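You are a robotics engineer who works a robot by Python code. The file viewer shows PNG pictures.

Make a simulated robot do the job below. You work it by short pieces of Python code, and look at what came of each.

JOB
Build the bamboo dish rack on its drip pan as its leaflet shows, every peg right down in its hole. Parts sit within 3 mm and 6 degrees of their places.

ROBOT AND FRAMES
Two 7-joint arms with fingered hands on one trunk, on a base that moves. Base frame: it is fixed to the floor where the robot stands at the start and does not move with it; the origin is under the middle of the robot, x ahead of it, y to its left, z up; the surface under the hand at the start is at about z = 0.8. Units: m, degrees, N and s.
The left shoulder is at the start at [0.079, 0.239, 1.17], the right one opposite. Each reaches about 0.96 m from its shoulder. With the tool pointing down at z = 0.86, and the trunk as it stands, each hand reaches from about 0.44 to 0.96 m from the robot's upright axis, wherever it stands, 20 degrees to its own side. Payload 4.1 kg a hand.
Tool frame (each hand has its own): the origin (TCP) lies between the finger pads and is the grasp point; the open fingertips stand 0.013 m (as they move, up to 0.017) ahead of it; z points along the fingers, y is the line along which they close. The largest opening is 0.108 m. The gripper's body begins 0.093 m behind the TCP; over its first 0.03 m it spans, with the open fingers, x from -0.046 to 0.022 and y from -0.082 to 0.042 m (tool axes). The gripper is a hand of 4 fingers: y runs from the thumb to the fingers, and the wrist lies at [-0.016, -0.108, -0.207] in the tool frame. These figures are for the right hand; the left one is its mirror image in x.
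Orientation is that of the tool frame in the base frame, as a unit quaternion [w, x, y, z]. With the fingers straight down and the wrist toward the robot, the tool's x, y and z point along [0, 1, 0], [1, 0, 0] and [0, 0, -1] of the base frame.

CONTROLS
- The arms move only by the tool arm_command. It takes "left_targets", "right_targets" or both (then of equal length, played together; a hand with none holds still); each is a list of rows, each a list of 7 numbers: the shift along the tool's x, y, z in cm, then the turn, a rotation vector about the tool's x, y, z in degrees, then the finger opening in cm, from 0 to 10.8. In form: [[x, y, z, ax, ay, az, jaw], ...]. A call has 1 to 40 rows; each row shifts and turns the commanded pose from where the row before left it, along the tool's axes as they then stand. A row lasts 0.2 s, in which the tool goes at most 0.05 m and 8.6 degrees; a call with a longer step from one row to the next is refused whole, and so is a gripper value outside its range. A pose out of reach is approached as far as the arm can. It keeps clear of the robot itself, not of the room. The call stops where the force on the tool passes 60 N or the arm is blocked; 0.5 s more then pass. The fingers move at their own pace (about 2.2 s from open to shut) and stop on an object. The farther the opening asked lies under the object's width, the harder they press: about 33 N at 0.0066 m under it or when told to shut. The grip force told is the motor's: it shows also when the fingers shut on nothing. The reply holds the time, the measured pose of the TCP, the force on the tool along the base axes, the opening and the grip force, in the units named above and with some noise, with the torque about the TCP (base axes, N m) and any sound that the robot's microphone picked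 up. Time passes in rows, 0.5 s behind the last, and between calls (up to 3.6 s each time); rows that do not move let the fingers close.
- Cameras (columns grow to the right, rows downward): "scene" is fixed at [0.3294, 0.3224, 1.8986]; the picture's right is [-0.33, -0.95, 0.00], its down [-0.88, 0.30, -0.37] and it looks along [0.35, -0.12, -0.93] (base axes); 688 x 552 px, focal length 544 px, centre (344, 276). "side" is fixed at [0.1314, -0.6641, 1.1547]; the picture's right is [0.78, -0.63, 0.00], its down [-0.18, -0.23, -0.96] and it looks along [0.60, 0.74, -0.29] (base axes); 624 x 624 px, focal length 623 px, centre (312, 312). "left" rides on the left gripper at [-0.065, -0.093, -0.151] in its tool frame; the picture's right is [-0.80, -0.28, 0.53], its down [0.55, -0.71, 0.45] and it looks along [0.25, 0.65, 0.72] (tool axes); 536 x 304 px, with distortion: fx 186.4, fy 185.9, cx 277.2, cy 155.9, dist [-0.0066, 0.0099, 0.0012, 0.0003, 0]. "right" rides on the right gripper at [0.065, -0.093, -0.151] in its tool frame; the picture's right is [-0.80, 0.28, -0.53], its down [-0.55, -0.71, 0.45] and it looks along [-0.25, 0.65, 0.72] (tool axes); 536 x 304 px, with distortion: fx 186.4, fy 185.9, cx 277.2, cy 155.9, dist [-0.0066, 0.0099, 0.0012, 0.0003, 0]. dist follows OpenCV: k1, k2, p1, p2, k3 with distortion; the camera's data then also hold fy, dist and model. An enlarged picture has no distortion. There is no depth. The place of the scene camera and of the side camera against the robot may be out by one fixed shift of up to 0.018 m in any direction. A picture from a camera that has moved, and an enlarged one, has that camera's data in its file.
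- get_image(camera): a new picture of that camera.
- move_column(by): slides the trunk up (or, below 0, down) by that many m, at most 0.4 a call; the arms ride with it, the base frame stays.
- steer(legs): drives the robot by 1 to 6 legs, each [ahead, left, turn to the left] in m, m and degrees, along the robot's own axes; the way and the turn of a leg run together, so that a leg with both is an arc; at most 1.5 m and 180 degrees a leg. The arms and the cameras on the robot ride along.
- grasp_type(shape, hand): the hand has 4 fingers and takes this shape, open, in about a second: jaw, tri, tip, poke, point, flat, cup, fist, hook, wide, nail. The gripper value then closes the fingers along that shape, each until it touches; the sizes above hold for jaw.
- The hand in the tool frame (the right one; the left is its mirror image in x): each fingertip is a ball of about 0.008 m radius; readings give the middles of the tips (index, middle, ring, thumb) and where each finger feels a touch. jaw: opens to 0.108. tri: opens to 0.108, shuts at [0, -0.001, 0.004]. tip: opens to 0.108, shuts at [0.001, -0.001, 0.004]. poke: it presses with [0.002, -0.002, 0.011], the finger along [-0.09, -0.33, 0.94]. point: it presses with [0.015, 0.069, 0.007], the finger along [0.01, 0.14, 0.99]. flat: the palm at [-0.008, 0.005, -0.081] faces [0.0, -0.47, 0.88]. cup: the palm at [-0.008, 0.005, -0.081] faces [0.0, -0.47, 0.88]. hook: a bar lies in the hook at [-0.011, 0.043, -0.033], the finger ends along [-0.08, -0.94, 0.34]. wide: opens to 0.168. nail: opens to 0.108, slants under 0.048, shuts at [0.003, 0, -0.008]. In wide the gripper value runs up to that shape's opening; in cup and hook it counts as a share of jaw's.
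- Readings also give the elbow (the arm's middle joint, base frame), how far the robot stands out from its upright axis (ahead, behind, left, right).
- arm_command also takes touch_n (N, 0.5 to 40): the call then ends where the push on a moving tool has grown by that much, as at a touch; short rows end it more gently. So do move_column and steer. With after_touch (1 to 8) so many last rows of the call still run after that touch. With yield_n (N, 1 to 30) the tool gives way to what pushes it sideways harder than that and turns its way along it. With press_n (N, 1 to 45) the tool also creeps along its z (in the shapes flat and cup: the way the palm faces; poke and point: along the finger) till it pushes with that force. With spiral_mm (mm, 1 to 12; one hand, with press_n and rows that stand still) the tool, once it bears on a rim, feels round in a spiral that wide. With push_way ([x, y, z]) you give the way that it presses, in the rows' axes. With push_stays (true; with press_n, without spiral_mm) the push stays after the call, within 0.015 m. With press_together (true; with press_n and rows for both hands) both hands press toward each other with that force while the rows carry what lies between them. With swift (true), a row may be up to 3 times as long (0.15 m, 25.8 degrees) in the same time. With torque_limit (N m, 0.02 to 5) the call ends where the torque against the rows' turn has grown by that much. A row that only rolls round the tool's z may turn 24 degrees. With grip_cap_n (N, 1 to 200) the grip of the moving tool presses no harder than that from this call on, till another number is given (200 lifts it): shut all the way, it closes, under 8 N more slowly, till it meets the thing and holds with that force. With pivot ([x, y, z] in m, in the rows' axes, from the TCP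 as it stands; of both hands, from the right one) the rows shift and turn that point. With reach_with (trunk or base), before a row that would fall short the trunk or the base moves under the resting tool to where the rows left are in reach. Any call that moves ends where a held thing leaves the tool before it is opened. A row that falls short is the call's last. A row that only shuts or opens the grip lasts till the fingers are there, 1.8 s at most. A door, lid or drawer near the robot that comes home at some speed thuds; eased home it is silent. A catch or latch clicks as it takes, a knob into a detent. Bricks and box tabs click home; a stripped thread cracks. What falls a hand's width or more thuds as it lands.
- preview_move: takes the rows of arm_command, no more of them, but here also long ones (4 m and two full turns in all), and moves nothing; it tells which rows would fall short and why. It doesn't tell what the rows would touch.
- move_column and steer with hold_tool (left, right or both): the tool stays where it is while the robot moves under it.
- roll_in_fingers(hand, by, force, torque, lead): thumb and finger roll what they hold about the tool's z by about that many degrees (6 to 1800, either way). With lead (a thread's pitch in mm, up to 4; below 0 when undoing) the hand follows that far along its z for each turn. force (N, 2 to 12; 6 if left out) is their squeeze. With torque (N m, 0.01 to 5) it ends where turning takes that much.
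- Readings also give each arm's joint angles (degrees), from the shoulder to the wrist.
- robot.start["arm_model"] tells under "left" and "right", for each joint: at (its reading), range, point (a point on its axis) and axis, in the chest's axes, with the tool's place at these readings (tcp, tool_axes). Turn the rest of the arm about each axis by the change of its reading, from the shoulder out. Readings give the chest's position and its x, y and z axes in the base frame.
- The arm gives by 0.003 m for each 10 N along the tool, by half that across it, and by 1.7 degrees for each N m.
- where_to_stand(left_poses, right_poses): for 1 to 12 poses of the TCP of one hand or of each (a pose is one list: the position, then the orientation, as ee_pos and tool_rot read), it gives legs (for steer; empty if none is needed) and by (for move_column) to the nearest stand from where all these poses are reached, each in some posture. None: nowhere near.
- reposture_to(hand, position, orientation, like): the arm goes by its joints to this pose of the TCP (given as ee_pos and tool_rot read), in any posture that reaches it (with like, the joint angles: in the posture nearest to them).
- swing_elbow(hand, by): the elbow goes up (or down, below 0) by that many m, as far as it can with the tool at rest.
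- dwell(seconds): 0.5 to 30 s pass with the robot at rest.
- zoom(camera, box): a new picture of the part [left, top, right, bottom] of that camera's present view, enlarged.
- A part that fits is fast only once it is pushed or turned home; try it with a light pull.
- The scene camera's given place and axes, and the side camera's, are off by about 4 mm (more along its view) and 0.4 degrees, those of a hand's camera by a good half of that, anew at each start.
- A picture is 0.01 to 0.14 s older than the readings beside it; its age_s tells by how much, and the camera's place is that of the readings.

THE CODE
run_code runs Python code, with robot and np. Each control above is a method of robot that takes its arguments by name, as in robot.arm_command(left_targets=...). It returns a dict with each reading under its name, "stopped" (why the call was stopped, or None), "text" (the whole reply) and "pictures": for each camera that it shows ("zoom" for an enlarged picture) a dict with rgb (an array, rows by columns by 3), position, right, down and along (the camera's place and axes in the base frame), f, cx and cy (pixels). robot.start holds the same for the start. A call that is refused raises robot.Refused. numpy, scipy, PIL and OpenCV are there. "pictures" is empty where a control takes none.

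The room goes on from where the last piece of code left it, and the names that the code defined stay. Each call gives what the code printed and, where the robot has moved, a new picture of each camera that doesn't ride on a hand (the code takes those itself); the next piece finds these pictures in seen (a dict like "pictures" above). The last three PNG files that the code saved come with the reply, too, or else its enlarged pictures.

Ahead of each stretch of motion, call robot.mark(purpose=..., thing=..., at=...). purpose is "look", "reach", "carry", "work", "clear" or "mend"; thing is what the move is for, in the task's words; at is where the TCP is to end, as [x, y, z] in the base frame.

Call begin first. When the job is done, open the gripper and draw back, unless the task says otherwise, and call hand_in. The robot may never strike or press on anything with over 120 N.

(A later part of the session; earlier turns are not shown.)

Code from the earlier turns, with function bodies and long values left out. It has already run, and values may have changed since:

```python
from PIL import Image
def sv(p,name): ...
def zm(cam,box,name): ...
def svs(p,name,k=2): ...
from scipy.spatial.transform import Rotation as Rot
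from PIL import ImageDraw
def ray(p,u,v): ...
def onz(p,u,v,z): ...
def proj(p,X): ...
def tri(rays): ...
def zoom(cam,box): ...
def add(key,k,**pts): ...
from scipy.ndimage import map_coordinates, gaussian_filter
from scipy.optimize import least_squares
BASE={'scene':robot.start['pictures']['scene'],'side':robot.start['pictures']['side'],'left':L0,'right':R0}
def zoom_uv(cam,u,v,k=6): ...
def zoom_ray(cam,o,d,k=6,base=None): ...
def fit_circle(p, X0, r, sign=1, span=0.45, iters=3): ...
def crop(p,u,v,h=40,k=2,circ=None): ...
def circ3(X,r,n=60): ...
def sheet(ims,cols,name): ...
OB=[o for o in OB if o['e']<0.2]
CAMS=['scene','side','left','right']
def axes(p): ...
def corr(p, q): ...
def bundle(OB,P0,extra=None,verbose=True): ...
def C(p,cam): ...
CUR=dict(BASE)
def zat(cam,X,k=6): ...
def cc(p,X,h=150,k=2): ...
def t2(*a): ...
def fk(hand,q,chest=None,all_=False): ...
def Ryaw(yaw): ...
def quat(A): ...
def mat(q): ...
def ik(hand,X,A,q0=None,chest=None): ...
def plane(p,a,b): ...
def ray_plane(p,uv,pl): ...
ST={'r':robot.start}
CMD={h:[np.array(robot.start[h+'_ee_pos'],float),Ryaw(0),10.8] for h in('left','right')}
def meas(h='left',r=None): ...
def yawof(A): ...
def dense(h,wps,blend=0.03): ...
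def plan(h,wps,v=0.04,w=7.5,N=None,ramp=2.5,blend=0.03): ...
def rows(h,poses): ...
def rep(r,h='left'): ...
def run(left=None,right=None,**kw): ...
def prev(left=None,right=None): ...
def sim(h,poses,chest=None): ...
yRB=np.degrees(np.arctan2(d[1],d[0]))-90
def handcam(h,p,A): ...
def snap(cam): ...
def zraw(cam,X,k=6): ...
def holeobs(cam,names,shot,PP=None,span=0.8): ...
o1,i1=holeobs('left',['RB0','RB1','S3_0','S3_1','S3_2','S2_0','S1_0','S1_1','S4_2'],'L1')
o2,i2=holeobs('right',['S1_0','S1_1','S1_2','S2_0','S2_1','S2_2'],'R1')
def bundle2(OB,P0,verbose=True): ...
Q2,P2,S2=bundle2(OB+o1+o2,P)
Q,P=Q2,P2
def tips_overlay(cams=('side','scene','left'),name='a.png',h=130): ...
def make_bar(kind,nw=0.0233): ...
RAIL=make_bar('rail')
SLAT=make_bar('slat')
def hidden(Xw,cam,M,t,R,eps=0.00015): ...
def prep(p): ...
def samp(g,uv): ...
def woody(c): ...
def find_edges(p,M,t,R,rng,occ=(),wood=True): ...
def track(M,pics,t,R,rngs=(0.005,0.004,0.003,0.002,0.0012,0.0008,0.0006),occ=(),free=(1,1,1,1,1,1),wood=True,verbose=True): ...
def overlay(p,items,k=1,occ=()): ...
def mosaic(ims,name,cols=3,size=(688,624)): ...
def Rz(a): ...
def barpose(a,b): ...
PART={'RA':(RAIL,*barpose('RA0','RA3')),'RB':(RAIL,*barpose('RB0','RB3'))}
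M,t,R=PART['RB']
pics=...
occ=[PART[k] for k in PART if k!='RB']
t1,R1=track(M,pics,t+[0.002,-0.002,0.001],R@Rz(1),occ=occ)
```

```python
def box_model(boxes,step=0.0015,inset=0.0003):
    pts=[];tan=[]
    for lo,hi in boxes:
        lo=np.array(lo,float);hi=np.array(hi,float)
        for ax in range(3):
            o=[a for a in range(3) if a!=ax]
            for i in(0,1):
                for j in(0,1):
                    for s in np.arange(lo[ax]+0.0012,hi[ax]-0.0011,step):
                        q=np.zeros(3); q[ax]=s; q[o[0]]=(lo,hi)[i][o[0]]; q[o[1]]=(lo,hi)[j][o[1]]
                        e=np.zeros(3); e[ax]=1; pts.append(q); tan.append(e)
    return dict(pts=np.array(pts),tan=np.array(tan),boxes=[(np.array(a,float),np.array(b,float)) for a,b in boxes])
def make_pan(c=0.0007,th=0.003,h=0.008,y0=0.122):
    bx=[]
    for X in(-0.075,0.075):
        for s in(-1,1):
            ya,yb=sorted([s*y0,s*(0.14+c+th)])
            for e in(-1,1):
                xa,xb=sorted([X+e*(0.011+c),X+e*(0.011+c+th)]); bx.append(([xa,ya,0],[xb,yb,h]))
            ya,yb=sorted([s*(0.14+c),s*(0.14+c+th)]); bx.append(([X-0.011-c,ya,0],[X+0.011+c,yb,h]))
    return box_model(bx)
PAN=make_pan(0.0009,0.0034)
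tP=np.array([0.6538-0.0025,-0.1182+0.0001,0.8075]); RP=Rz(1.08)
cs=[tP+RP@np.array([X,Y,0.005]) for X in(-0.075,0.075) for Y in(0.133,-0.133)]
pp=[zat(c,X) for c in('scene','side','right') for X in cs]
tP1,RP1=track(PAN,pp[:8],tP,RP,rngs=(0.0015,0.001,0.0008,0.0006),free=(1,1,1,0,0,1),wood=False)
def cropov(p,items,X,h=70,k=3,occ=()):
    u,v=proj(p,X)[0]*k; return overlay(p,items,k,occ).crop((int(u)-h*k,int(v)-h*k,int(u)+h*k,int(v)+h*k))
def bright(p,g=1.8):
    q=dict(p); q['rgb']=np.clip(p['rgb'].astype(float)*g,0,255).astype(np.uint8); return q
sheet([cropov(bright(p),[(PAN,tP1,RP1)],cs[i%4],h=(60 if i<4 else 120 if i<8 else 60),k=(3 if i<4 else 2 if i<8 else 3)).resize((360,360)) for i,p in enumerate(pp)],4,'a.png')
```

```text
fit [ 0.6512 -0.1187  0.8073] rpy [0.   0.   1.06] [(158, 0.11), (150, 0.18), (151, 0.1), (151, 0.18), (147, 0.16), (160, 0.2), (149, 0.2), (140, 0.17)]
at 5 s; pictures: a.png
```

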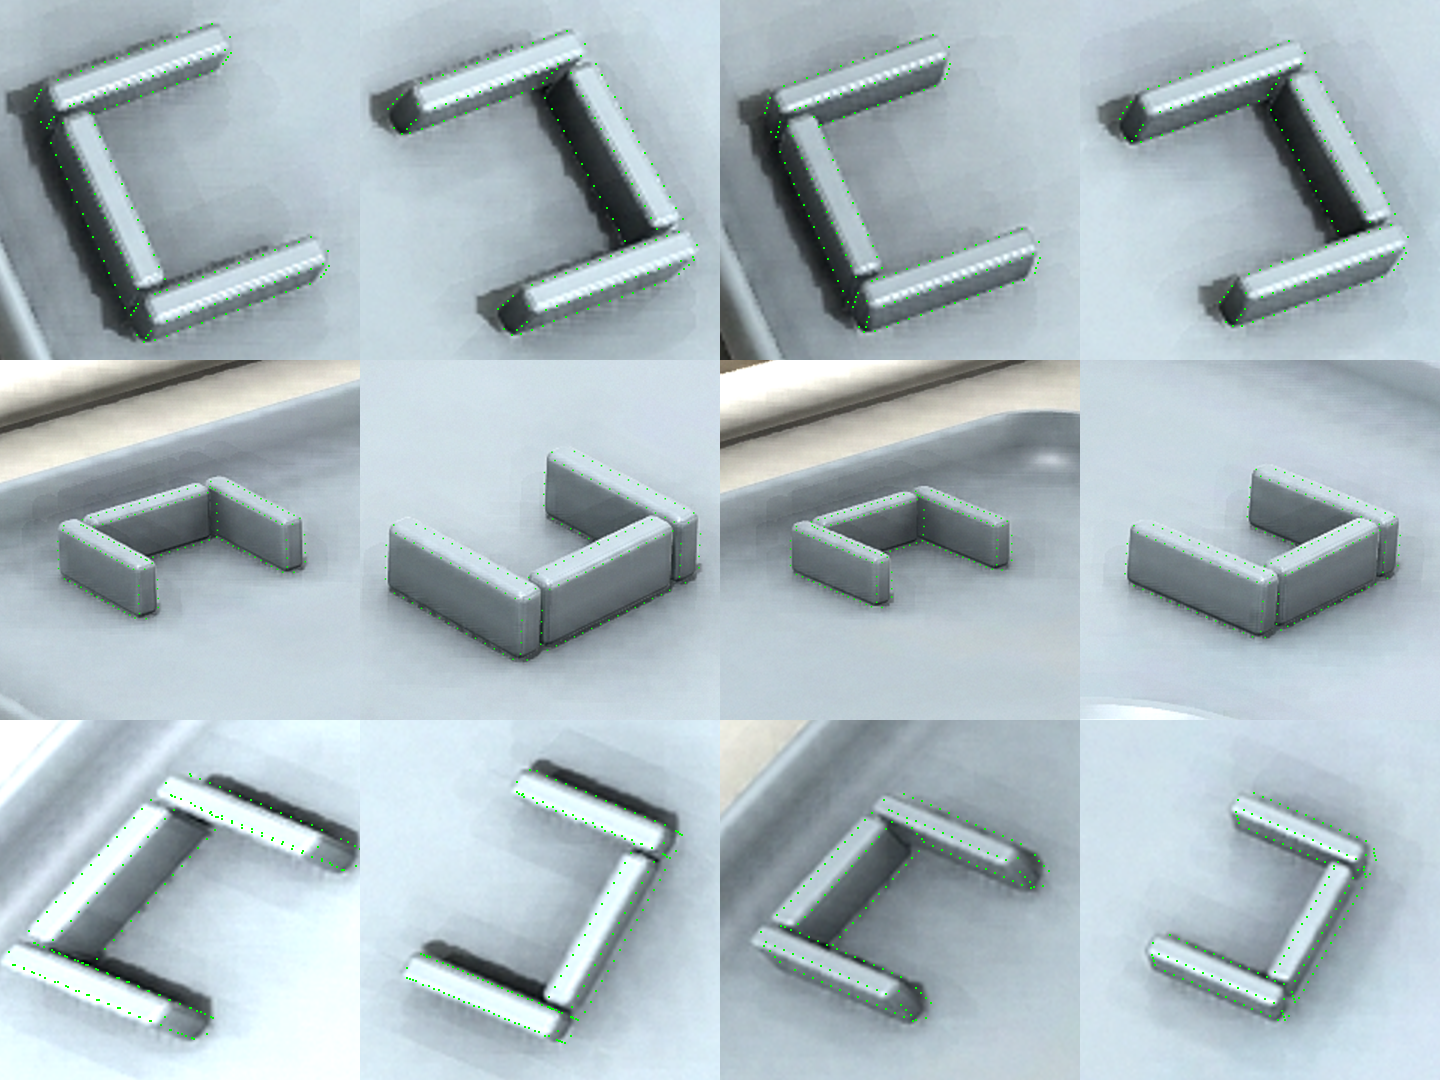

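```python
def camfit(cam,raws,items,rngs=(0.002,0.0015,0.001,0.0007,0.0006),prior=(0.002,0.3)):
    q=Q[cam].copy(); q0=q.copy(); sc=np.array([1e-3]*3+[1e-3]*3)
    for pr in raws: prep(pr)
    for rng in rngs:
        Es=[(pr,M,t,R,find_edges(corr(pr,q),M,t,R,rng,[it[:3] for it in items if it[0] is not M or it[1] is not t],wood)) for pr in raws for (M,t,R,wood) in items]
        def res(x):
            qq=q+x*sc
            return np.concatenate([((proj(corr(pr,qq),M['pts'][i]@R.T+t)-e)*n).sum(1)*w for pr,M,t,R,(i,e,n,w) in Es if len(i)]+[(qq-q0)[:3]/prior[0]*0.3,(qq-q0)[3:]/np.radians(prior[1])*0.3])
        s=least_squares(res,np.zeros(6),loss='cauchy',f_scale=max(rng*200,0.12)); q=q+s.x*sc
    print('camfit',cam,(q-q0)[:3]*1000,np.degrees((q-q0)[3:]),'med',np.median(np.abs(s.fun)),len(s.fun)); return q
PANP=(PAN,tP1,RP1)
Q['right']=Q['right']+S2['R1']
raws=[zraw('right',X) for X in cs]+[zraw('right',P[n]) for n in('S1_0','S1_2','S2_1')]
Q['right']=camfit('right',raws,[PANP+(False,),PART['S1']+(True,),PART['S2']+(True,)])
def ring_model(ri,ro,h):
    pts=[];tan=[]
    for r_,z in[(ri,h),(ro,h)]:
        for a in np.linspace(0,2*np.pi,72,endpoint=False): pts.append([r_*np.cos(a),r_*np.sin(a),z]); tan.append([-np.sin(a),np.cos(a),0])
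    return dict(pts=np.array(pts),tan=np.array(tan),boxes=[])
tR=np.array([0.6525,-0.2897,0.8073]); pr3=[zat(c,tR) for c in('scene','side','right')]
for ri,ro in[(0.0235,0.027),(0.0235,0.0265),(0.024,0.027)]:
    RING=ring_model(ri,ro,0.008); tR1,_=track(RING,pr3,tR,np.eye(3),rngs=(0.0015,0.001,0.0007),free=(1,1,1,0,0,0),wood=False)
print('ring in pan',RP1.T@(tR1-tP1))
sheet([cropov(bright(p),[(RING,tR1,np.eye(3))],tR,h=(110 if i!=1 else 200),k=2).resize((440,440)) for i,p in enumerate(pr3)],3,'a.png')
M,t,R=PART['RB']
robot.mark(purpose='reach',thing='first rail',at=[float(t[0]),float(t[1]),0.826])
BIAS=np.array([0.0012,0.0003,0])   # commanded minus measured
g=np.array([t[0],t[1],0.826])+BIAS
r=run(plan('left',[(g,yRB,3.8)],v=0.025))
r=run([(g,Ryaw(yRB),0.0)],grip_cap_n=20); print(r['text'])
```

```text
camfit right [ 0.3887 -0.797  -1.8946] [-0.0558  0.0902 -0.0645] med 0.08306841470359941 1860
fit [ 0.6528 -0.2896  0.8065] rpy [0. 0. 0.] [(116, 0.39), (111, 0.18), (136, 0.42)]
fit [ 0.6531 -0.2894  0.8063] rpy [0. 0. 0.] [(116, 0.3), (111, 0.18), (139, 0.37)]
fit [ 0.6527 -0.2897  0.8063] rpy [0. 0. 0.] [(111, 0.43), (102, 0.18), (138, 0.49)]
ring in pan [-0.0017 -0.1709 -0.0009]
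t=6.4 stop=None left pos [0.7168 0.2797 0.8261] yaw -85.64 err mm [-0.6 -1.4  0.1] deg [-0.23  0.11  0.04] F [0.7, 0.3, -0.2] T [-0.01, 0.0, -0.01] w 0.0381 ff 0.0
t=8.1 stop=None left pos [0.7159 0.2799 0.8263] yaw -85.64 err mm [-1.5 -1.2  0.3] deg [-0.23  0.11  0.04] F [0.4, 0.0, 0.4] T [0.01, 0.01, 0.01] w 0.0169 ff 20.1
   | left_mean force: [0.15, -0.01, 0.0]
   | left_touch: [[-0.0099, 0.009, 0.0043], [0.0102, 0.0091, 0.0043], -, [0.0015, -0.0126, 0.0032]]
   | right_mean force: [-0.07, -0.02, -0.09]
time: 8.1
left_ee_pos: [0.7159, 0.2799, 0.8263]
left_tool_rot: [0.002, 0.999, 0.038, -0.001]
left_contact_force: [0.4, 0.0, 0.4]
left_mean force: [0.15, -0.01, 0.0]
left_wrist_torque: [0.01, 0.01, 0.01]
left_gripper_width: 0.0169
left_finger_force: 20.1
left_shape: tri
left_fingertips: [[-0.0093, 0.0144, 0.0039], [0.0096, 0.0141, 0.0044], [0.0271, -0.0078, -0.0647], [0.0, -0.0183, 0.0025]]
left_touch: [[-0.0099, 0.009, 0.0043], [0.0102, 0.0091, 0.0043], -, [0.0015, -0.0126, 0.0032]]
left_joint angles: [49.1, 38.8, -24.5, 68.9, 85.3, -87.8, -63.2]
left_elbow: [0.3758, 0.4239, 1.0114]
right_ee_pos: [0.6189, -0.411, 1.1508]
right_tool_rot: [-0.194, 0.698, 0.69, 0.006]
right_contact_force: [0.6, 0.2, -0.4]
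right_mean force: [-0.07, -0.02, -0.09]
right_wrist_torque: [0.02, -0.02, 0.0]
right_gripper_width: 0.1078
right_finger_force: 0.1
right_shape: jaw
right_fingertips: [[0.0091, 0.0609, 0.0034], [-0.0094, 0.0617, 0.0039], [-0.0275, 0.0624, -0.0007], [-0.0067, -0.0606, 0.0013]]
right_joint angles: [70.2, 83.0, -46.4, 75.1, -77.1, 85.3, -162.8]
right_elbow: [0.2643, -0.5692, 1.2427]
left joints allow a turn about the tool's z of: [40.0, -220.0]
trunk travel left (down, up): [-0.675, 0.265]
robot x, y, heading: [-0.0014, -0.0015, -0.0]
stands out: [0.774, 0.289, 0.504, 0.638]
chest position: [0.0056, -0.001, 1.1683]
chest axes: [[1.0, 0.0, -0.0045], [0.0, 1.0, 0.0008], [0.0045, -0.0008, 1.0]]
at 8 s; pictures: scene, side, a.png
```

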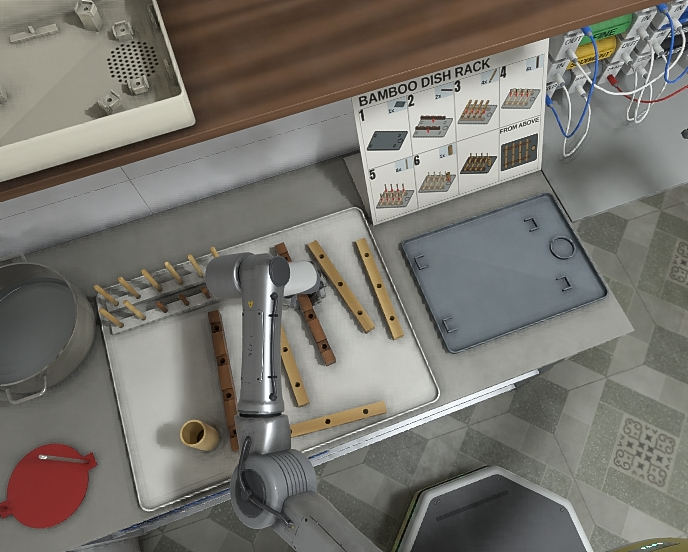

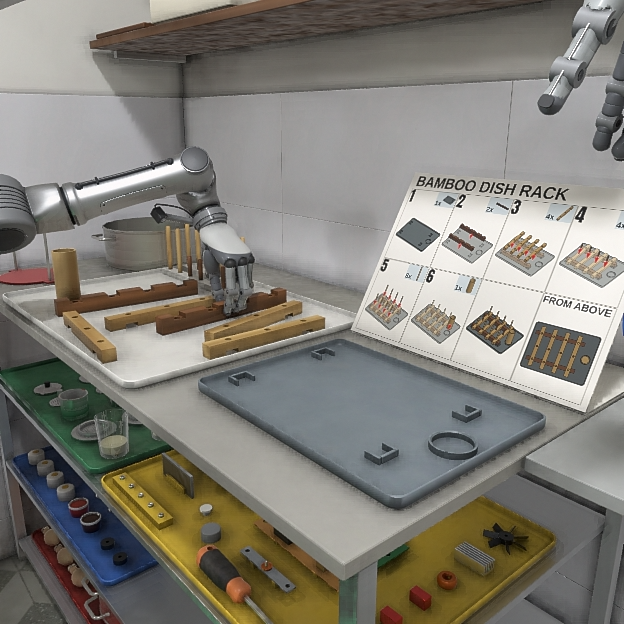

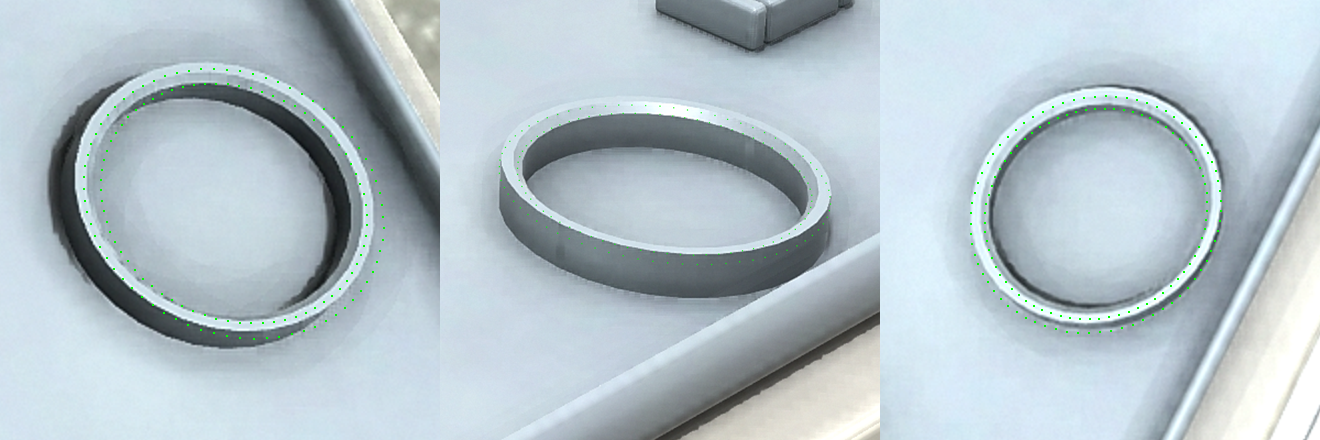

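```python
def barpics(M,t,R,cams=('side','scene','right')):
    pics=[]
    for c in cams:
        if c=='left':
            snap('left'); p0,A=meas(); s=-np.sign(A[:,0]@R[:,0]); pics.append(zat(c,t+R@np.array([s*0.07,0,0.015]),2.5)); continue
        for x in(-0.07,0.07): pics.append(zat(c,t+R@np.array([x,0,0.015]),5))
    return pics
def others(k): return [PART[j] for j in PART if j!=k]
def show(pics,items,occ=(),name='a.png'):
    ims=[overlay(p,items,occ=occ) for p in pics]; ims=[im.resize((int(im.size[0]*0.75),int(im.size[1]*0.75)),Image.LANCZOS) for im in ims]
    mosaic(ims,name,cols=3,size=(516,468))
def look_bar(k,t=None,R=None,cams=('side','scene','right'),pic=True,**kw):
    M=PART[k][0]
    if t is None: t,R=PART[k][1:]
    pics=barpics(M,t,R,cams); t,R=track(M,pics,t,R,occ=others(k),**kw); PART[k]=(M,t,R)
    if pic: show(pics,[(M,t,R)],others(k))
    return t,R
def inhand(t,R):
    p,A=CMD['left'][:2]; return A.T@(t-p),A.T@R
def held(H):
    p,A=CMD['left'][:2]; return p+A@H[0],A@H[1]
def hand_for(H,t,R):
    A=R@H[1].T; return t-A@H[0],A
t,R=look_bar('RB',cams=('side','scene','left'))
H=inhand(t,R); print(H[0],np.round(H[1],3))
# rail's part x ends up along +y of the pan
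def rail_goal(X): return tP1+RP1@np.array([X,0,0]),RP1@Rz(90)
tg,Rg=rail_goal(0.075); ph,Ah=hand_for(H,tg+[0,0,0.016],Rg); print(ph,yawof(Ah))
p0=CMD['left'][0]
pl_=plan('left',[(p0+[0,0,0.055],yRB,0,0.03),([p0[0]-0.005,p0[1]-0.10,0.89],yRB+15,0,0.05),(ph+[0,0.0,0.045],Ah,0,0.04),(ph,Ah,0)],v=0.035,w=6.5)
print(len(pl_)); prev(pl_); sim('left',pl_)
```

```text
fit [0.7151 0.2821 0.8065] rpy [-3.41 -0.    4.95] [(309, 0.25), (259, 0.24), (321, 0.13), (251, 0.12), (190, 0.38)]
[-0.0022 -0.0011  0.0195] [[ 1.    -0.011 -0.001]
 [-0.011 -0.998 -0.059]
 [-0.     0.059 -0.998]]
[ 0.7285 -0.1151  0.8427] 0.42101324553057873
19
every row is in reach
left fingertips at the last pose, as now bent (base frame): [[0.741, -0.127, 0.838], [0.741, -0.107, 0.838], [0.723, -0.09, 0.908], [0.708, -0.116, 0.841]]
left end q [ 59.  -3. -44.  63.  13. -84.  58.] max err 0.0 elbow [0.4009 0.1363 0.9793]
at 8 s; pictures: scene, side, a.png
```

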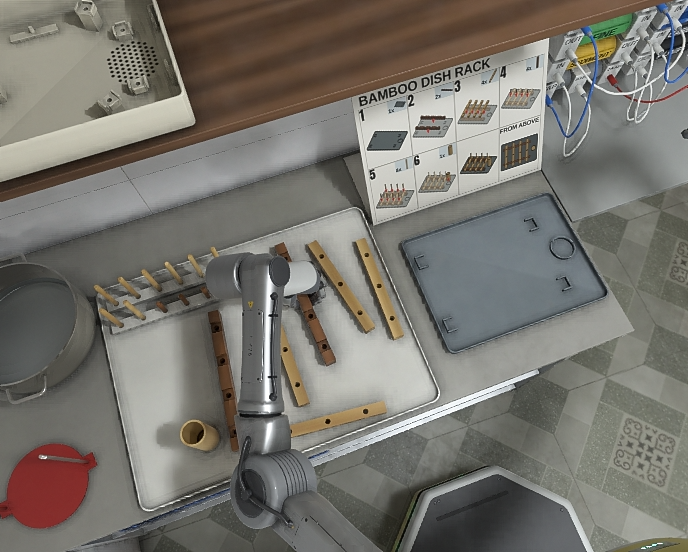

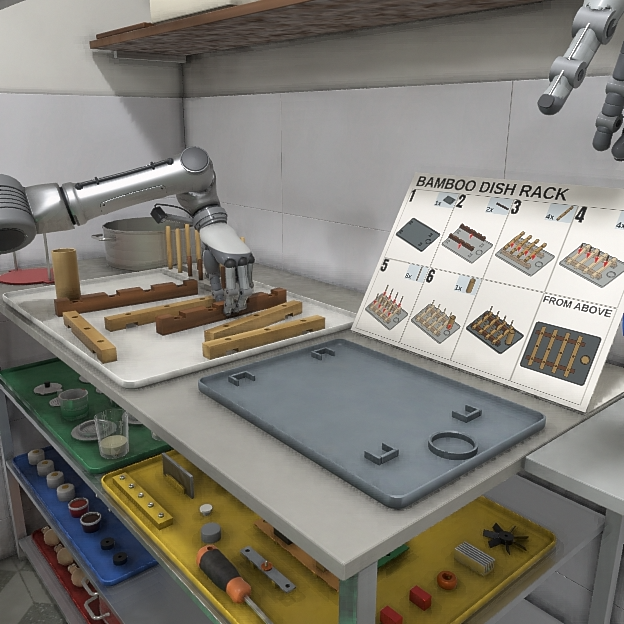

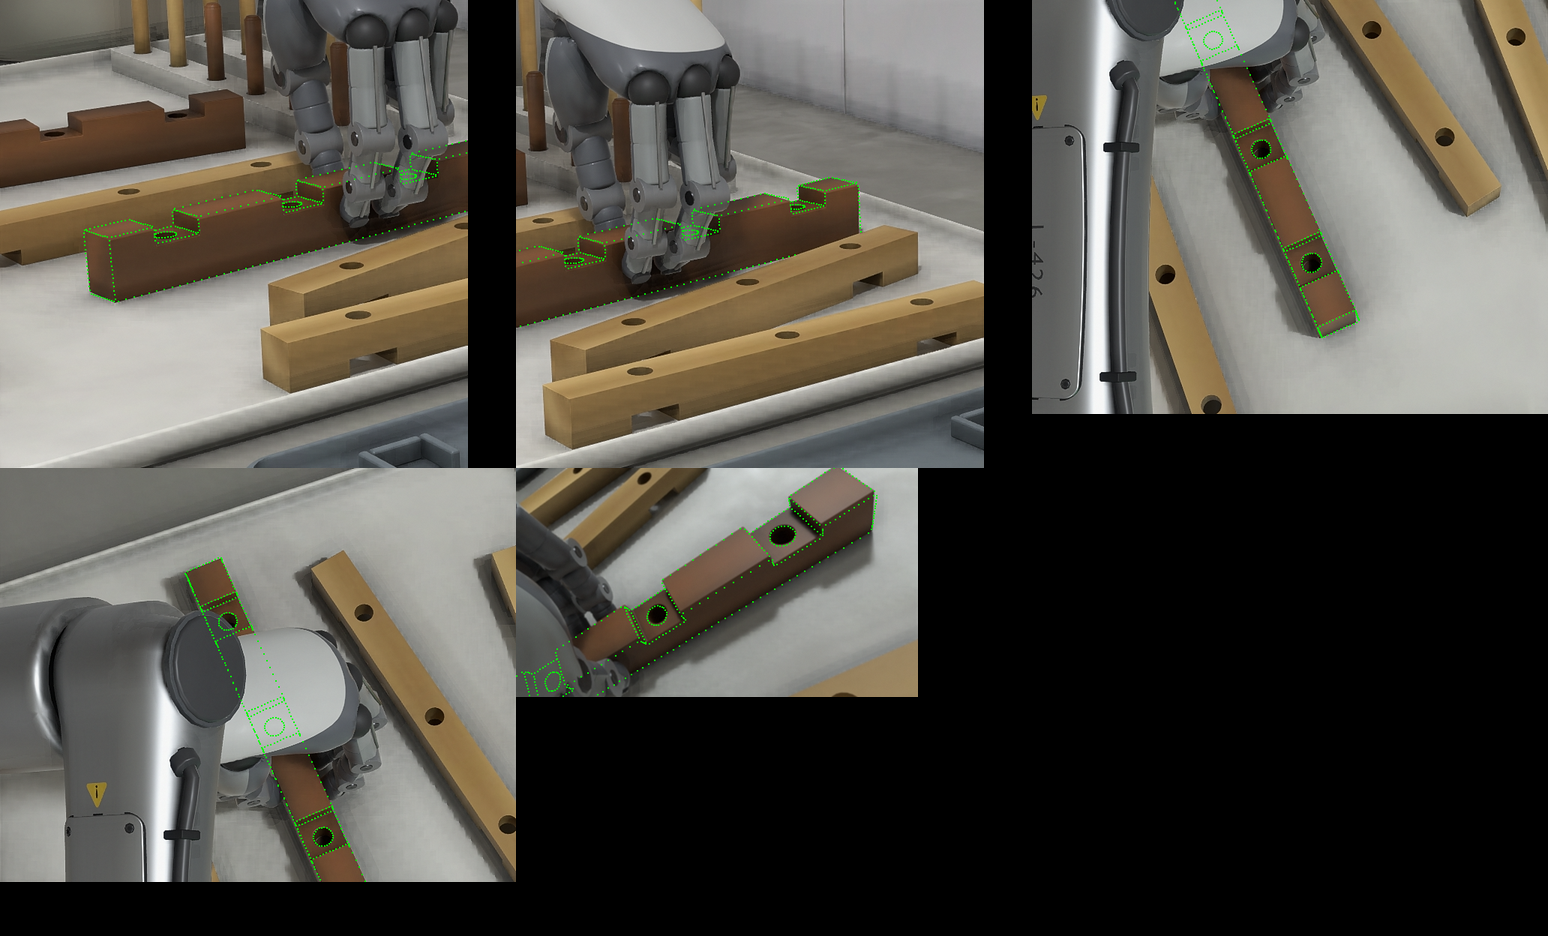

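```python
robot.mark(purpose='carry',thing='first rail',at=[float(x) for x in ph-[0,0,0.016]])
r=run(pl_); print(r['left_elbow'],r['left_fingertips'])
t,R=look_bar('RB',*held(H))
def err(t,R,tg,Rg): print('part err mm',np.round((t-tg)*1000,2),'deg (base axes)',np.round(np.degrees(Rot.from_matrix(R@Rg.T).as_rotvec()),2))
err(t,R,tg,Rg)
```

```text
t=12.4 stop=None left pos [ 0.7273 -0.1149  0.8445] yaw 0.33 err mm [-1.2  0.2  1.8] deg [ 0.37  0.16 -0.11] F [0.4, -0.5, -1.9] T [0.01, -0.03, 0.01] w 0.0157 ff 20.2
   | left_touch: [[-0.0092, 0.0079, 0.0048], [0.0093, 0.0087, 0.0043], -, [0.0012, -0.0135, 0.004]]
[0.4165, 0.1556, 0.9906] [[-0.0084, 0.0131, 0.003], [0.0089, 0.0139, 0.0043], [0.0276, -0.0044, -0.0711], [0.0, -0.0183, 0.0025]]
fit [ 0.724  -0.1155  0.8233] rpy [ 4.7  -1.53 89.43] [(295, 0.16), (313, 0.2), (147, 0.18), (312, 0.18), (334, 0.13), (169, 0.15)]
part err mm [-2.18  1.85 16.07] deg (base axes) [ 1.51  4.7  -1.56]
at 12 s; pictures: scene, side, a.png
```

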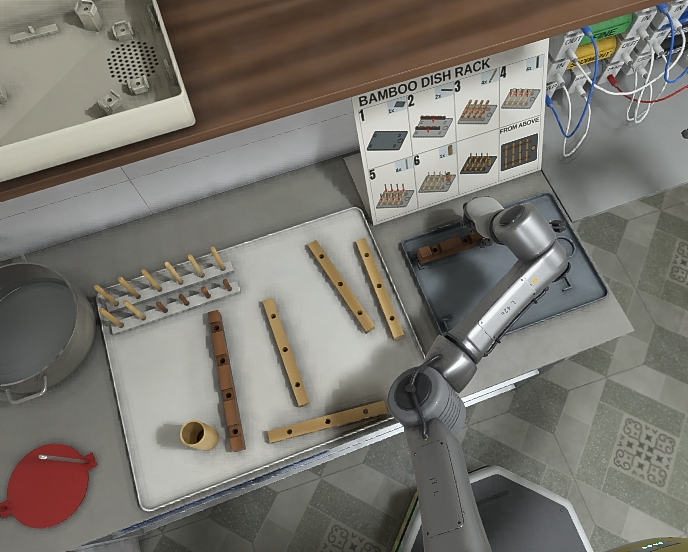

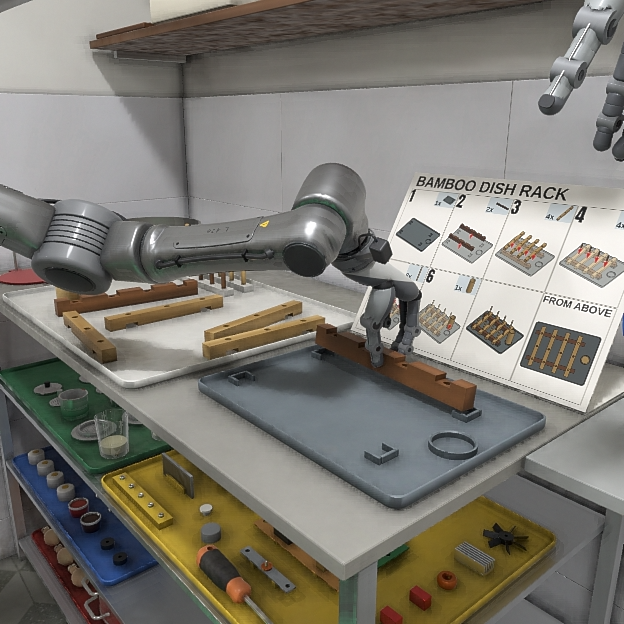

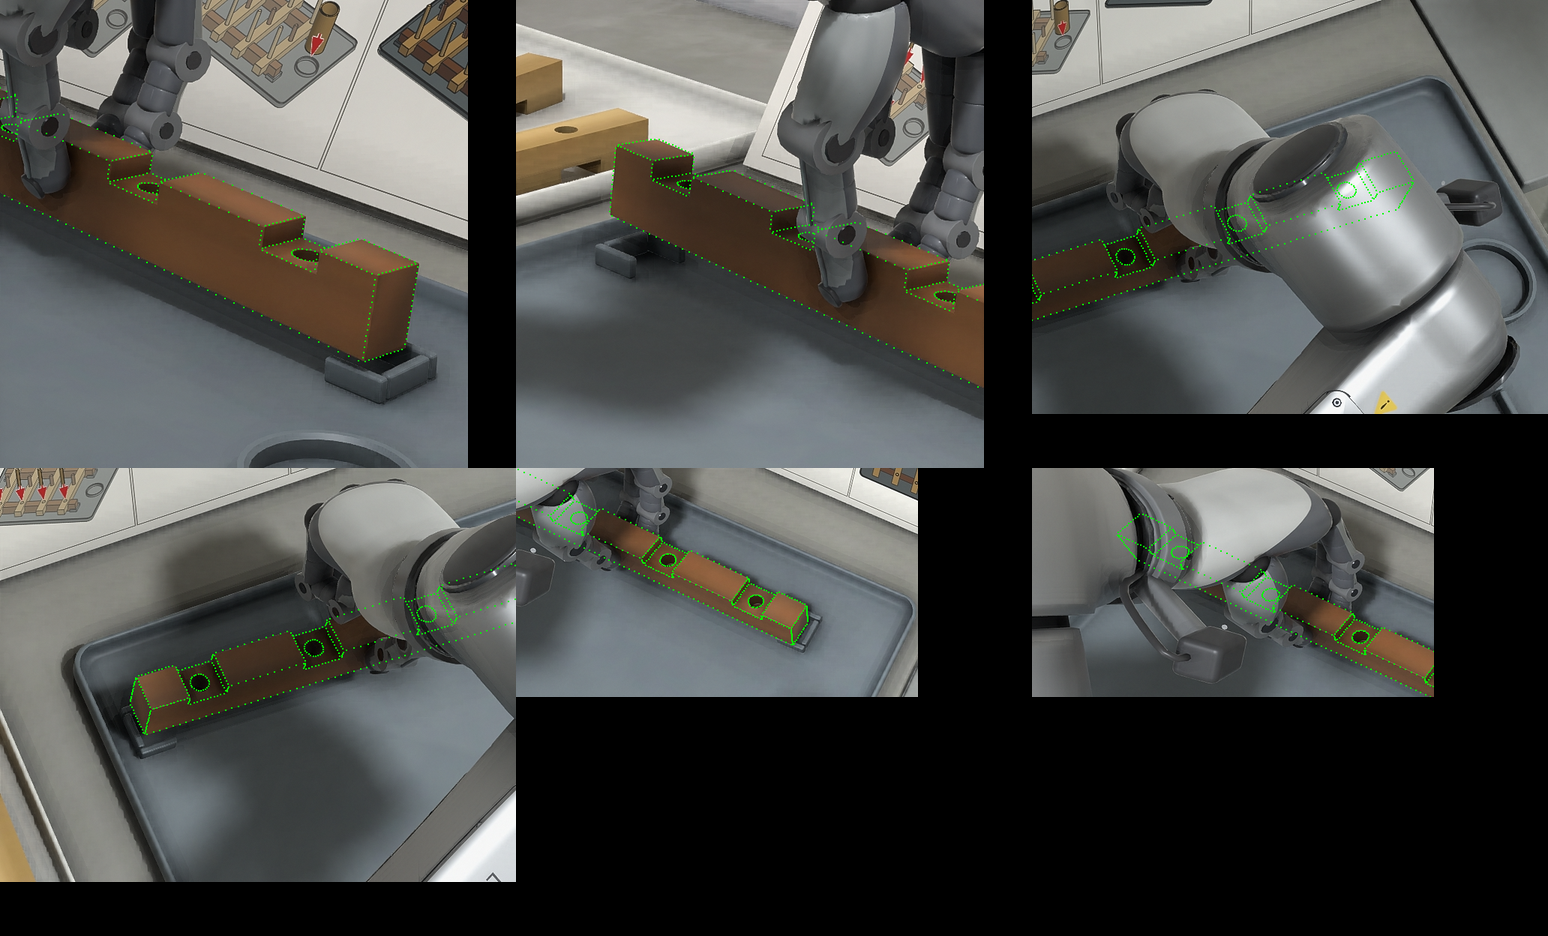

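```python
H=inhand(t,R); ph,Ah=hand_for(H,tg+[0,0,0.012],Rg)
r=run(plan('left',[(ph,Ah,0)],N=3)); print(r['left_fingertips'])
t,R=look_bar('RB',*held(H),rngs=(0.003,0.002,0.0012,0.0008,0.0006)); err(t,R,tg,Rg)
```

```text
t=13.5 stop=None left pos [ 0.7284 -0.1177  0.8386] yaw 2.21 err mm [-0.6 -1.3 -0.3] deg [0.17 0.   0.25] F [0.5, -0.8, -1.6] T [0.01, 0.01, -0.01] w 0.0157 ff 19.8
   | left_touch: [[-0.0093, 0.0076, 0.0034], [0.0084, 0.0094, 0.0055], -, [0.0007, -0.0134, 0.0032]]
[[-0.0084, 0.0131, 0.003], [0.0089, 0.0139, 0.0043], [0.0276, -0.0044, -0.0711], [0.0, -0.0183, 0.0025]]
fit [ 0.726  -0.1172  0.8188] rpy [-0.19  0.13 91.26] [(302, 0.17), (308, 0.23), (189, 0.19), (309, 0.15), (338, 0.12), (170, 0.12)]
part err mm [-0.18  0.17 11.53] deg (base axes) [-0.13 -0.2   0.2 ]
at 14 s; pictures: scene, side, a.png
```

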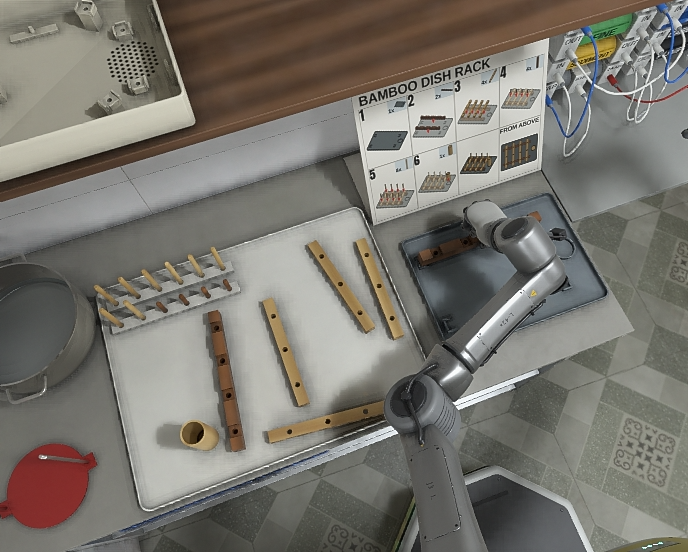

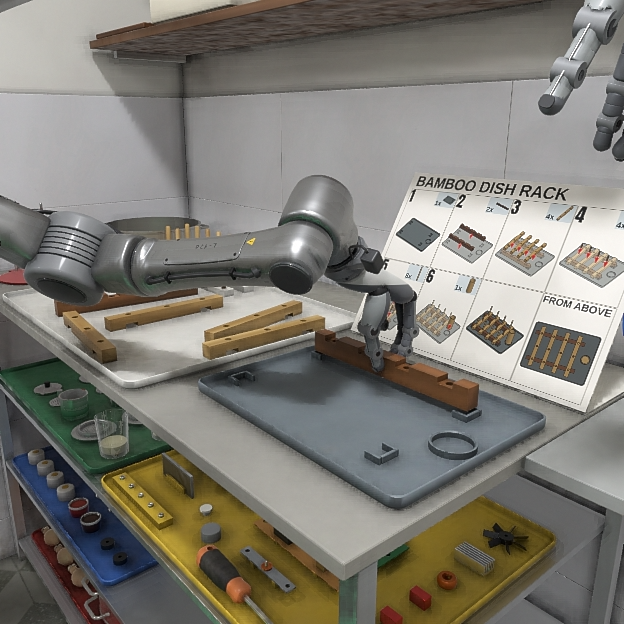

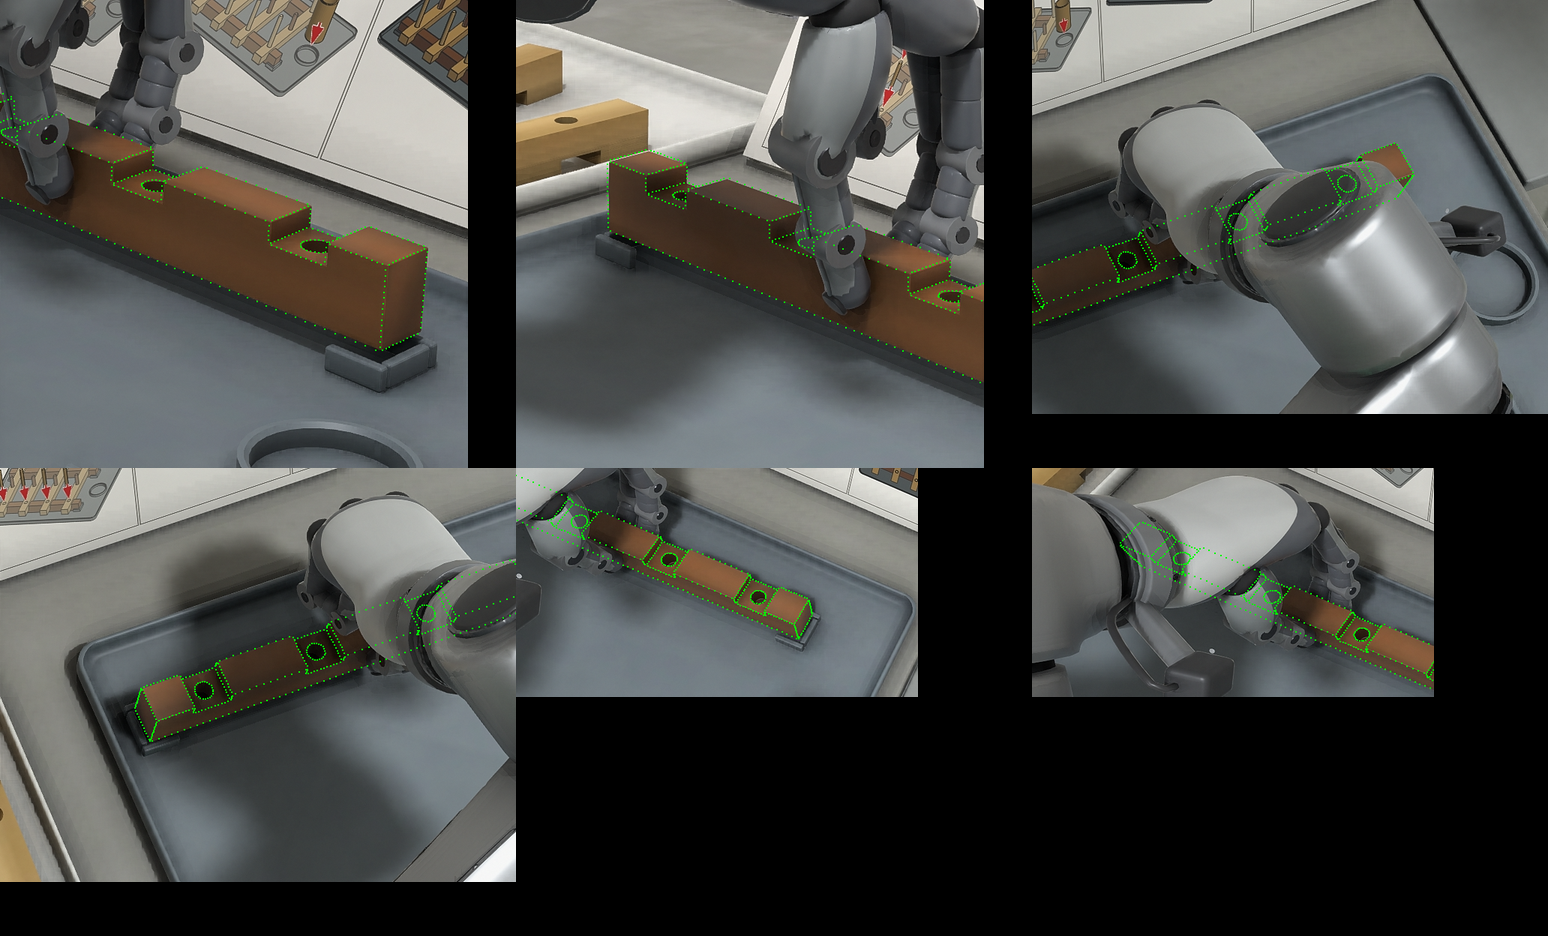

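```python
def lower(H,tg,Rg,h0,extra=0.002,touch=4,step=0.003):
    hs=[h0-0.001]+list(np.linspace(h0-0.001,-extra,int(np.ceil((h0-0.001+extra)/step))+1)[1:])
    return run([(*hand_for(H,tg+[0,0,h],Rg),0) for h in hs],touch_n=touch)
H=inhand(t,R)
r=lower(H,tg,Rg,t[2]-tg[2])
t,R=look_bar('RB',tg,Rg,rngs=(0.004,0.003,0.002,0.0012,0.0008,0.0006)); err(t,R,tg,Rg)
```

```text
t=15.3 stop=stopped in row 6 (left hand): the force on the tool changed by as much as was asked; the commanded pose now lies on the row's line, as far along as the tool got left pos [ 0.7287 -0.118   0.8319] yaw 1.63 err mm [-0.6 -1.4  6.6] deg [ 0.04  0.12 -0.12] F [-2.3, 0.6, 0.9] T [0.01, 0.02, 0.02] w 0.0154 ff 20.1
   | left_touch: [[-0.0086, 0.0073, 0.0038], [0.0088, 0.0081, 0.004], -, [0.0009, -0.0142, 0.0032]]
fit [ 0.7266 -0.118   0.8108] rpy [ 0.03  1.52 90.86] [(289, 0.11), (300, 0.18), (194, 0.18), (289, 0.16), (335, 0.13), (174, 0.15)]
part err mm [ 0.38 -0.63  3.51] deg (base axes) [-1.52  0.01 -0.2 ]
at 15 s; pictures: scene, side, a.png
```

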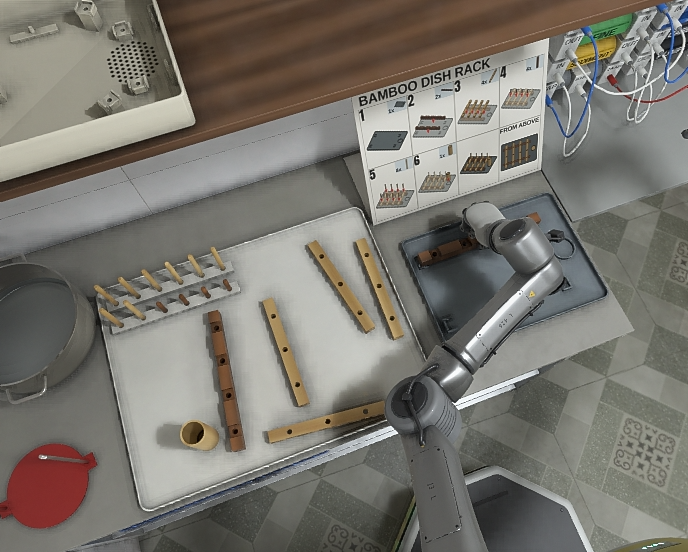

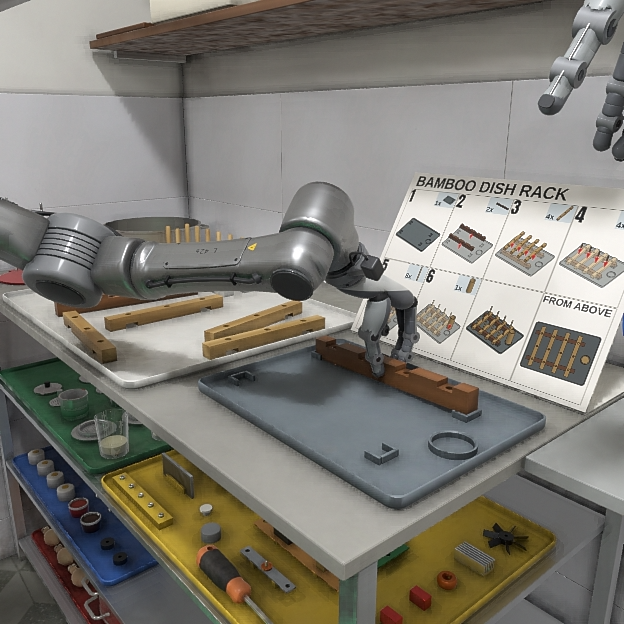

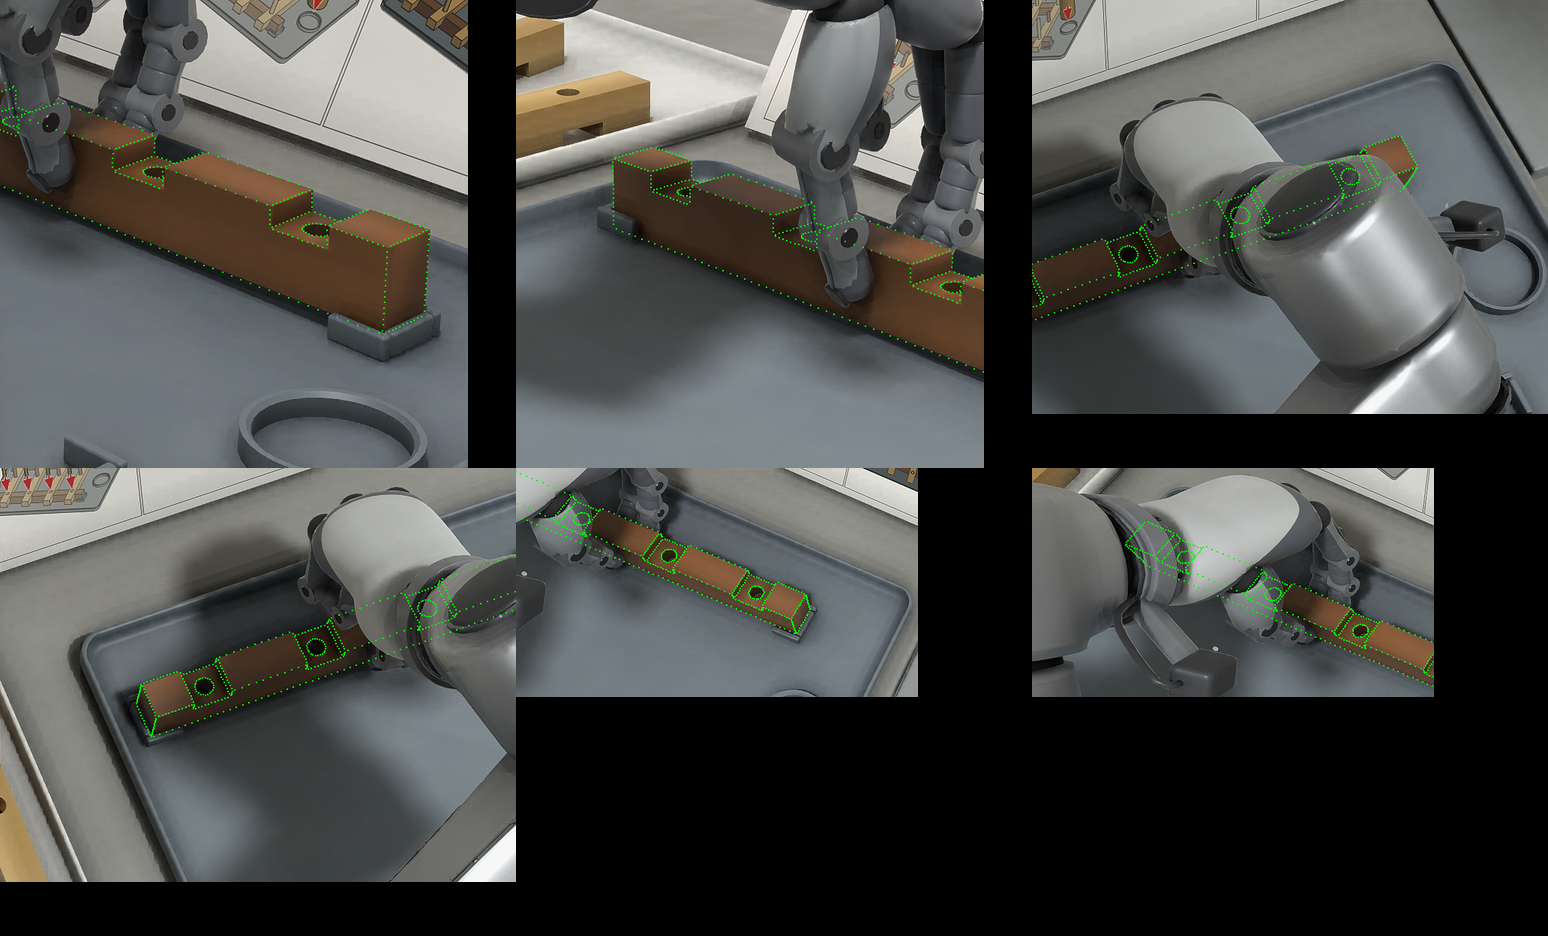

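```python
def resync(poses,start,h='left'):
    p,_=meas(h); pts=[start]+[q[0] for q in poses]; best=None
    for i in range(len(pts)-1):
        a,b=pts[i],pts[i+1]; d=b-a
        if d@d<1e-12: continue
        s=np.clip((p-BI[h]-a)@d/(d@d),0,1); e=np.linalg.norm(a+s*d-(p-BI[h]))
        if best is None or e<best[0]: best=(e,a+s*d,poses[i][1])
    CMD[h]=[best[1],best[2],poses[-1][2]]
BI={'left':np.array([-0.0006,-0.0013,0.0]),'right':np.zeros(3)}
def run(left=None,right=None,**kw):
    a={}; st={h:CMD[h][0].copy() for h in CMD}
    if left is not None: a['left_targets']=rows('left',left)
    if right is not None: a['right_targets']=rows('right',right)
    r=robot.arm_command(**a,**kw); ST['r']=r
    for h,ps in(('left',left),('right',right)):
        if ps is not None:
            CMD[h]=list(ps[-1]); rep(r,h)
            if r['stopped']: resync(ps,st[h],h)
            elif any(k in kw for k in('press_n','yield_n')): CMD[h][0]=meas(h)[0]-BI[h]
            else: BI[h]=0.5*BI[h]+0.5*(meas(h)[0]-CMD[h][0])
    return r
ph,Ah=hand_for(H,tg,Rg); CMD['left']=[np.array([ph[0],ph[1],0.8319]),Ah,0]
p0=CMD['left'][0]; d=np.array([-0.0005,0.001,0])
r=run([(p0+d,Ah,0),(p0+d+[0,0,-0.0005],Ah,0),(p0+d+[0,0,-0.002],Ah,0),(p0+d+[0,0,-0.0035],Ah,0),(p0+d+[0,0,-0.005],Ah,0),(p0+d+[0,0,-0.0065],Ah,0)],touch_n=6)
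t,R=look_bar('RB',rngs=(0.004,0.003,0.002,0.0012,0.0008,0.0006)); err(t,R,tg,Rg)
```

```text
t=17.4 stop=stopped in row 6 (left hand): the force on the tool changed by as much as was asked; the commanded pose now lies on the row's line, as far along as the tool got left pos [ 0.7275 -0.1168  0.8262] yaw 1.47 err mm [-1.3 -1.2  0.8] deg [-0.04  0.04 -0.28] F [0.7, -3.2, 1.2] T [0.01, 0.01, -0.06] w 0.0158 ff 20.1
   | left_touch: [[-0.0081, 0.0081, 0.0039], [0.0101, 0.0081, 0.0042], -, [0.0008, -0.0136, 0.0028]]
fit [ 0.7265 -0.1166  0.8071] rpy [-0.29  0.03 90.88] [(278, 0.1), (300, 0.17), (186, 0.19), (287, 0.15), (333, 0.13), (174, 0.15)]
part err mm [ 0.33  0.77 -0.18] deg (base axes) [-0.02 -0.29 -0.18]
at 17 s; pictures: scene, side, a.png
```

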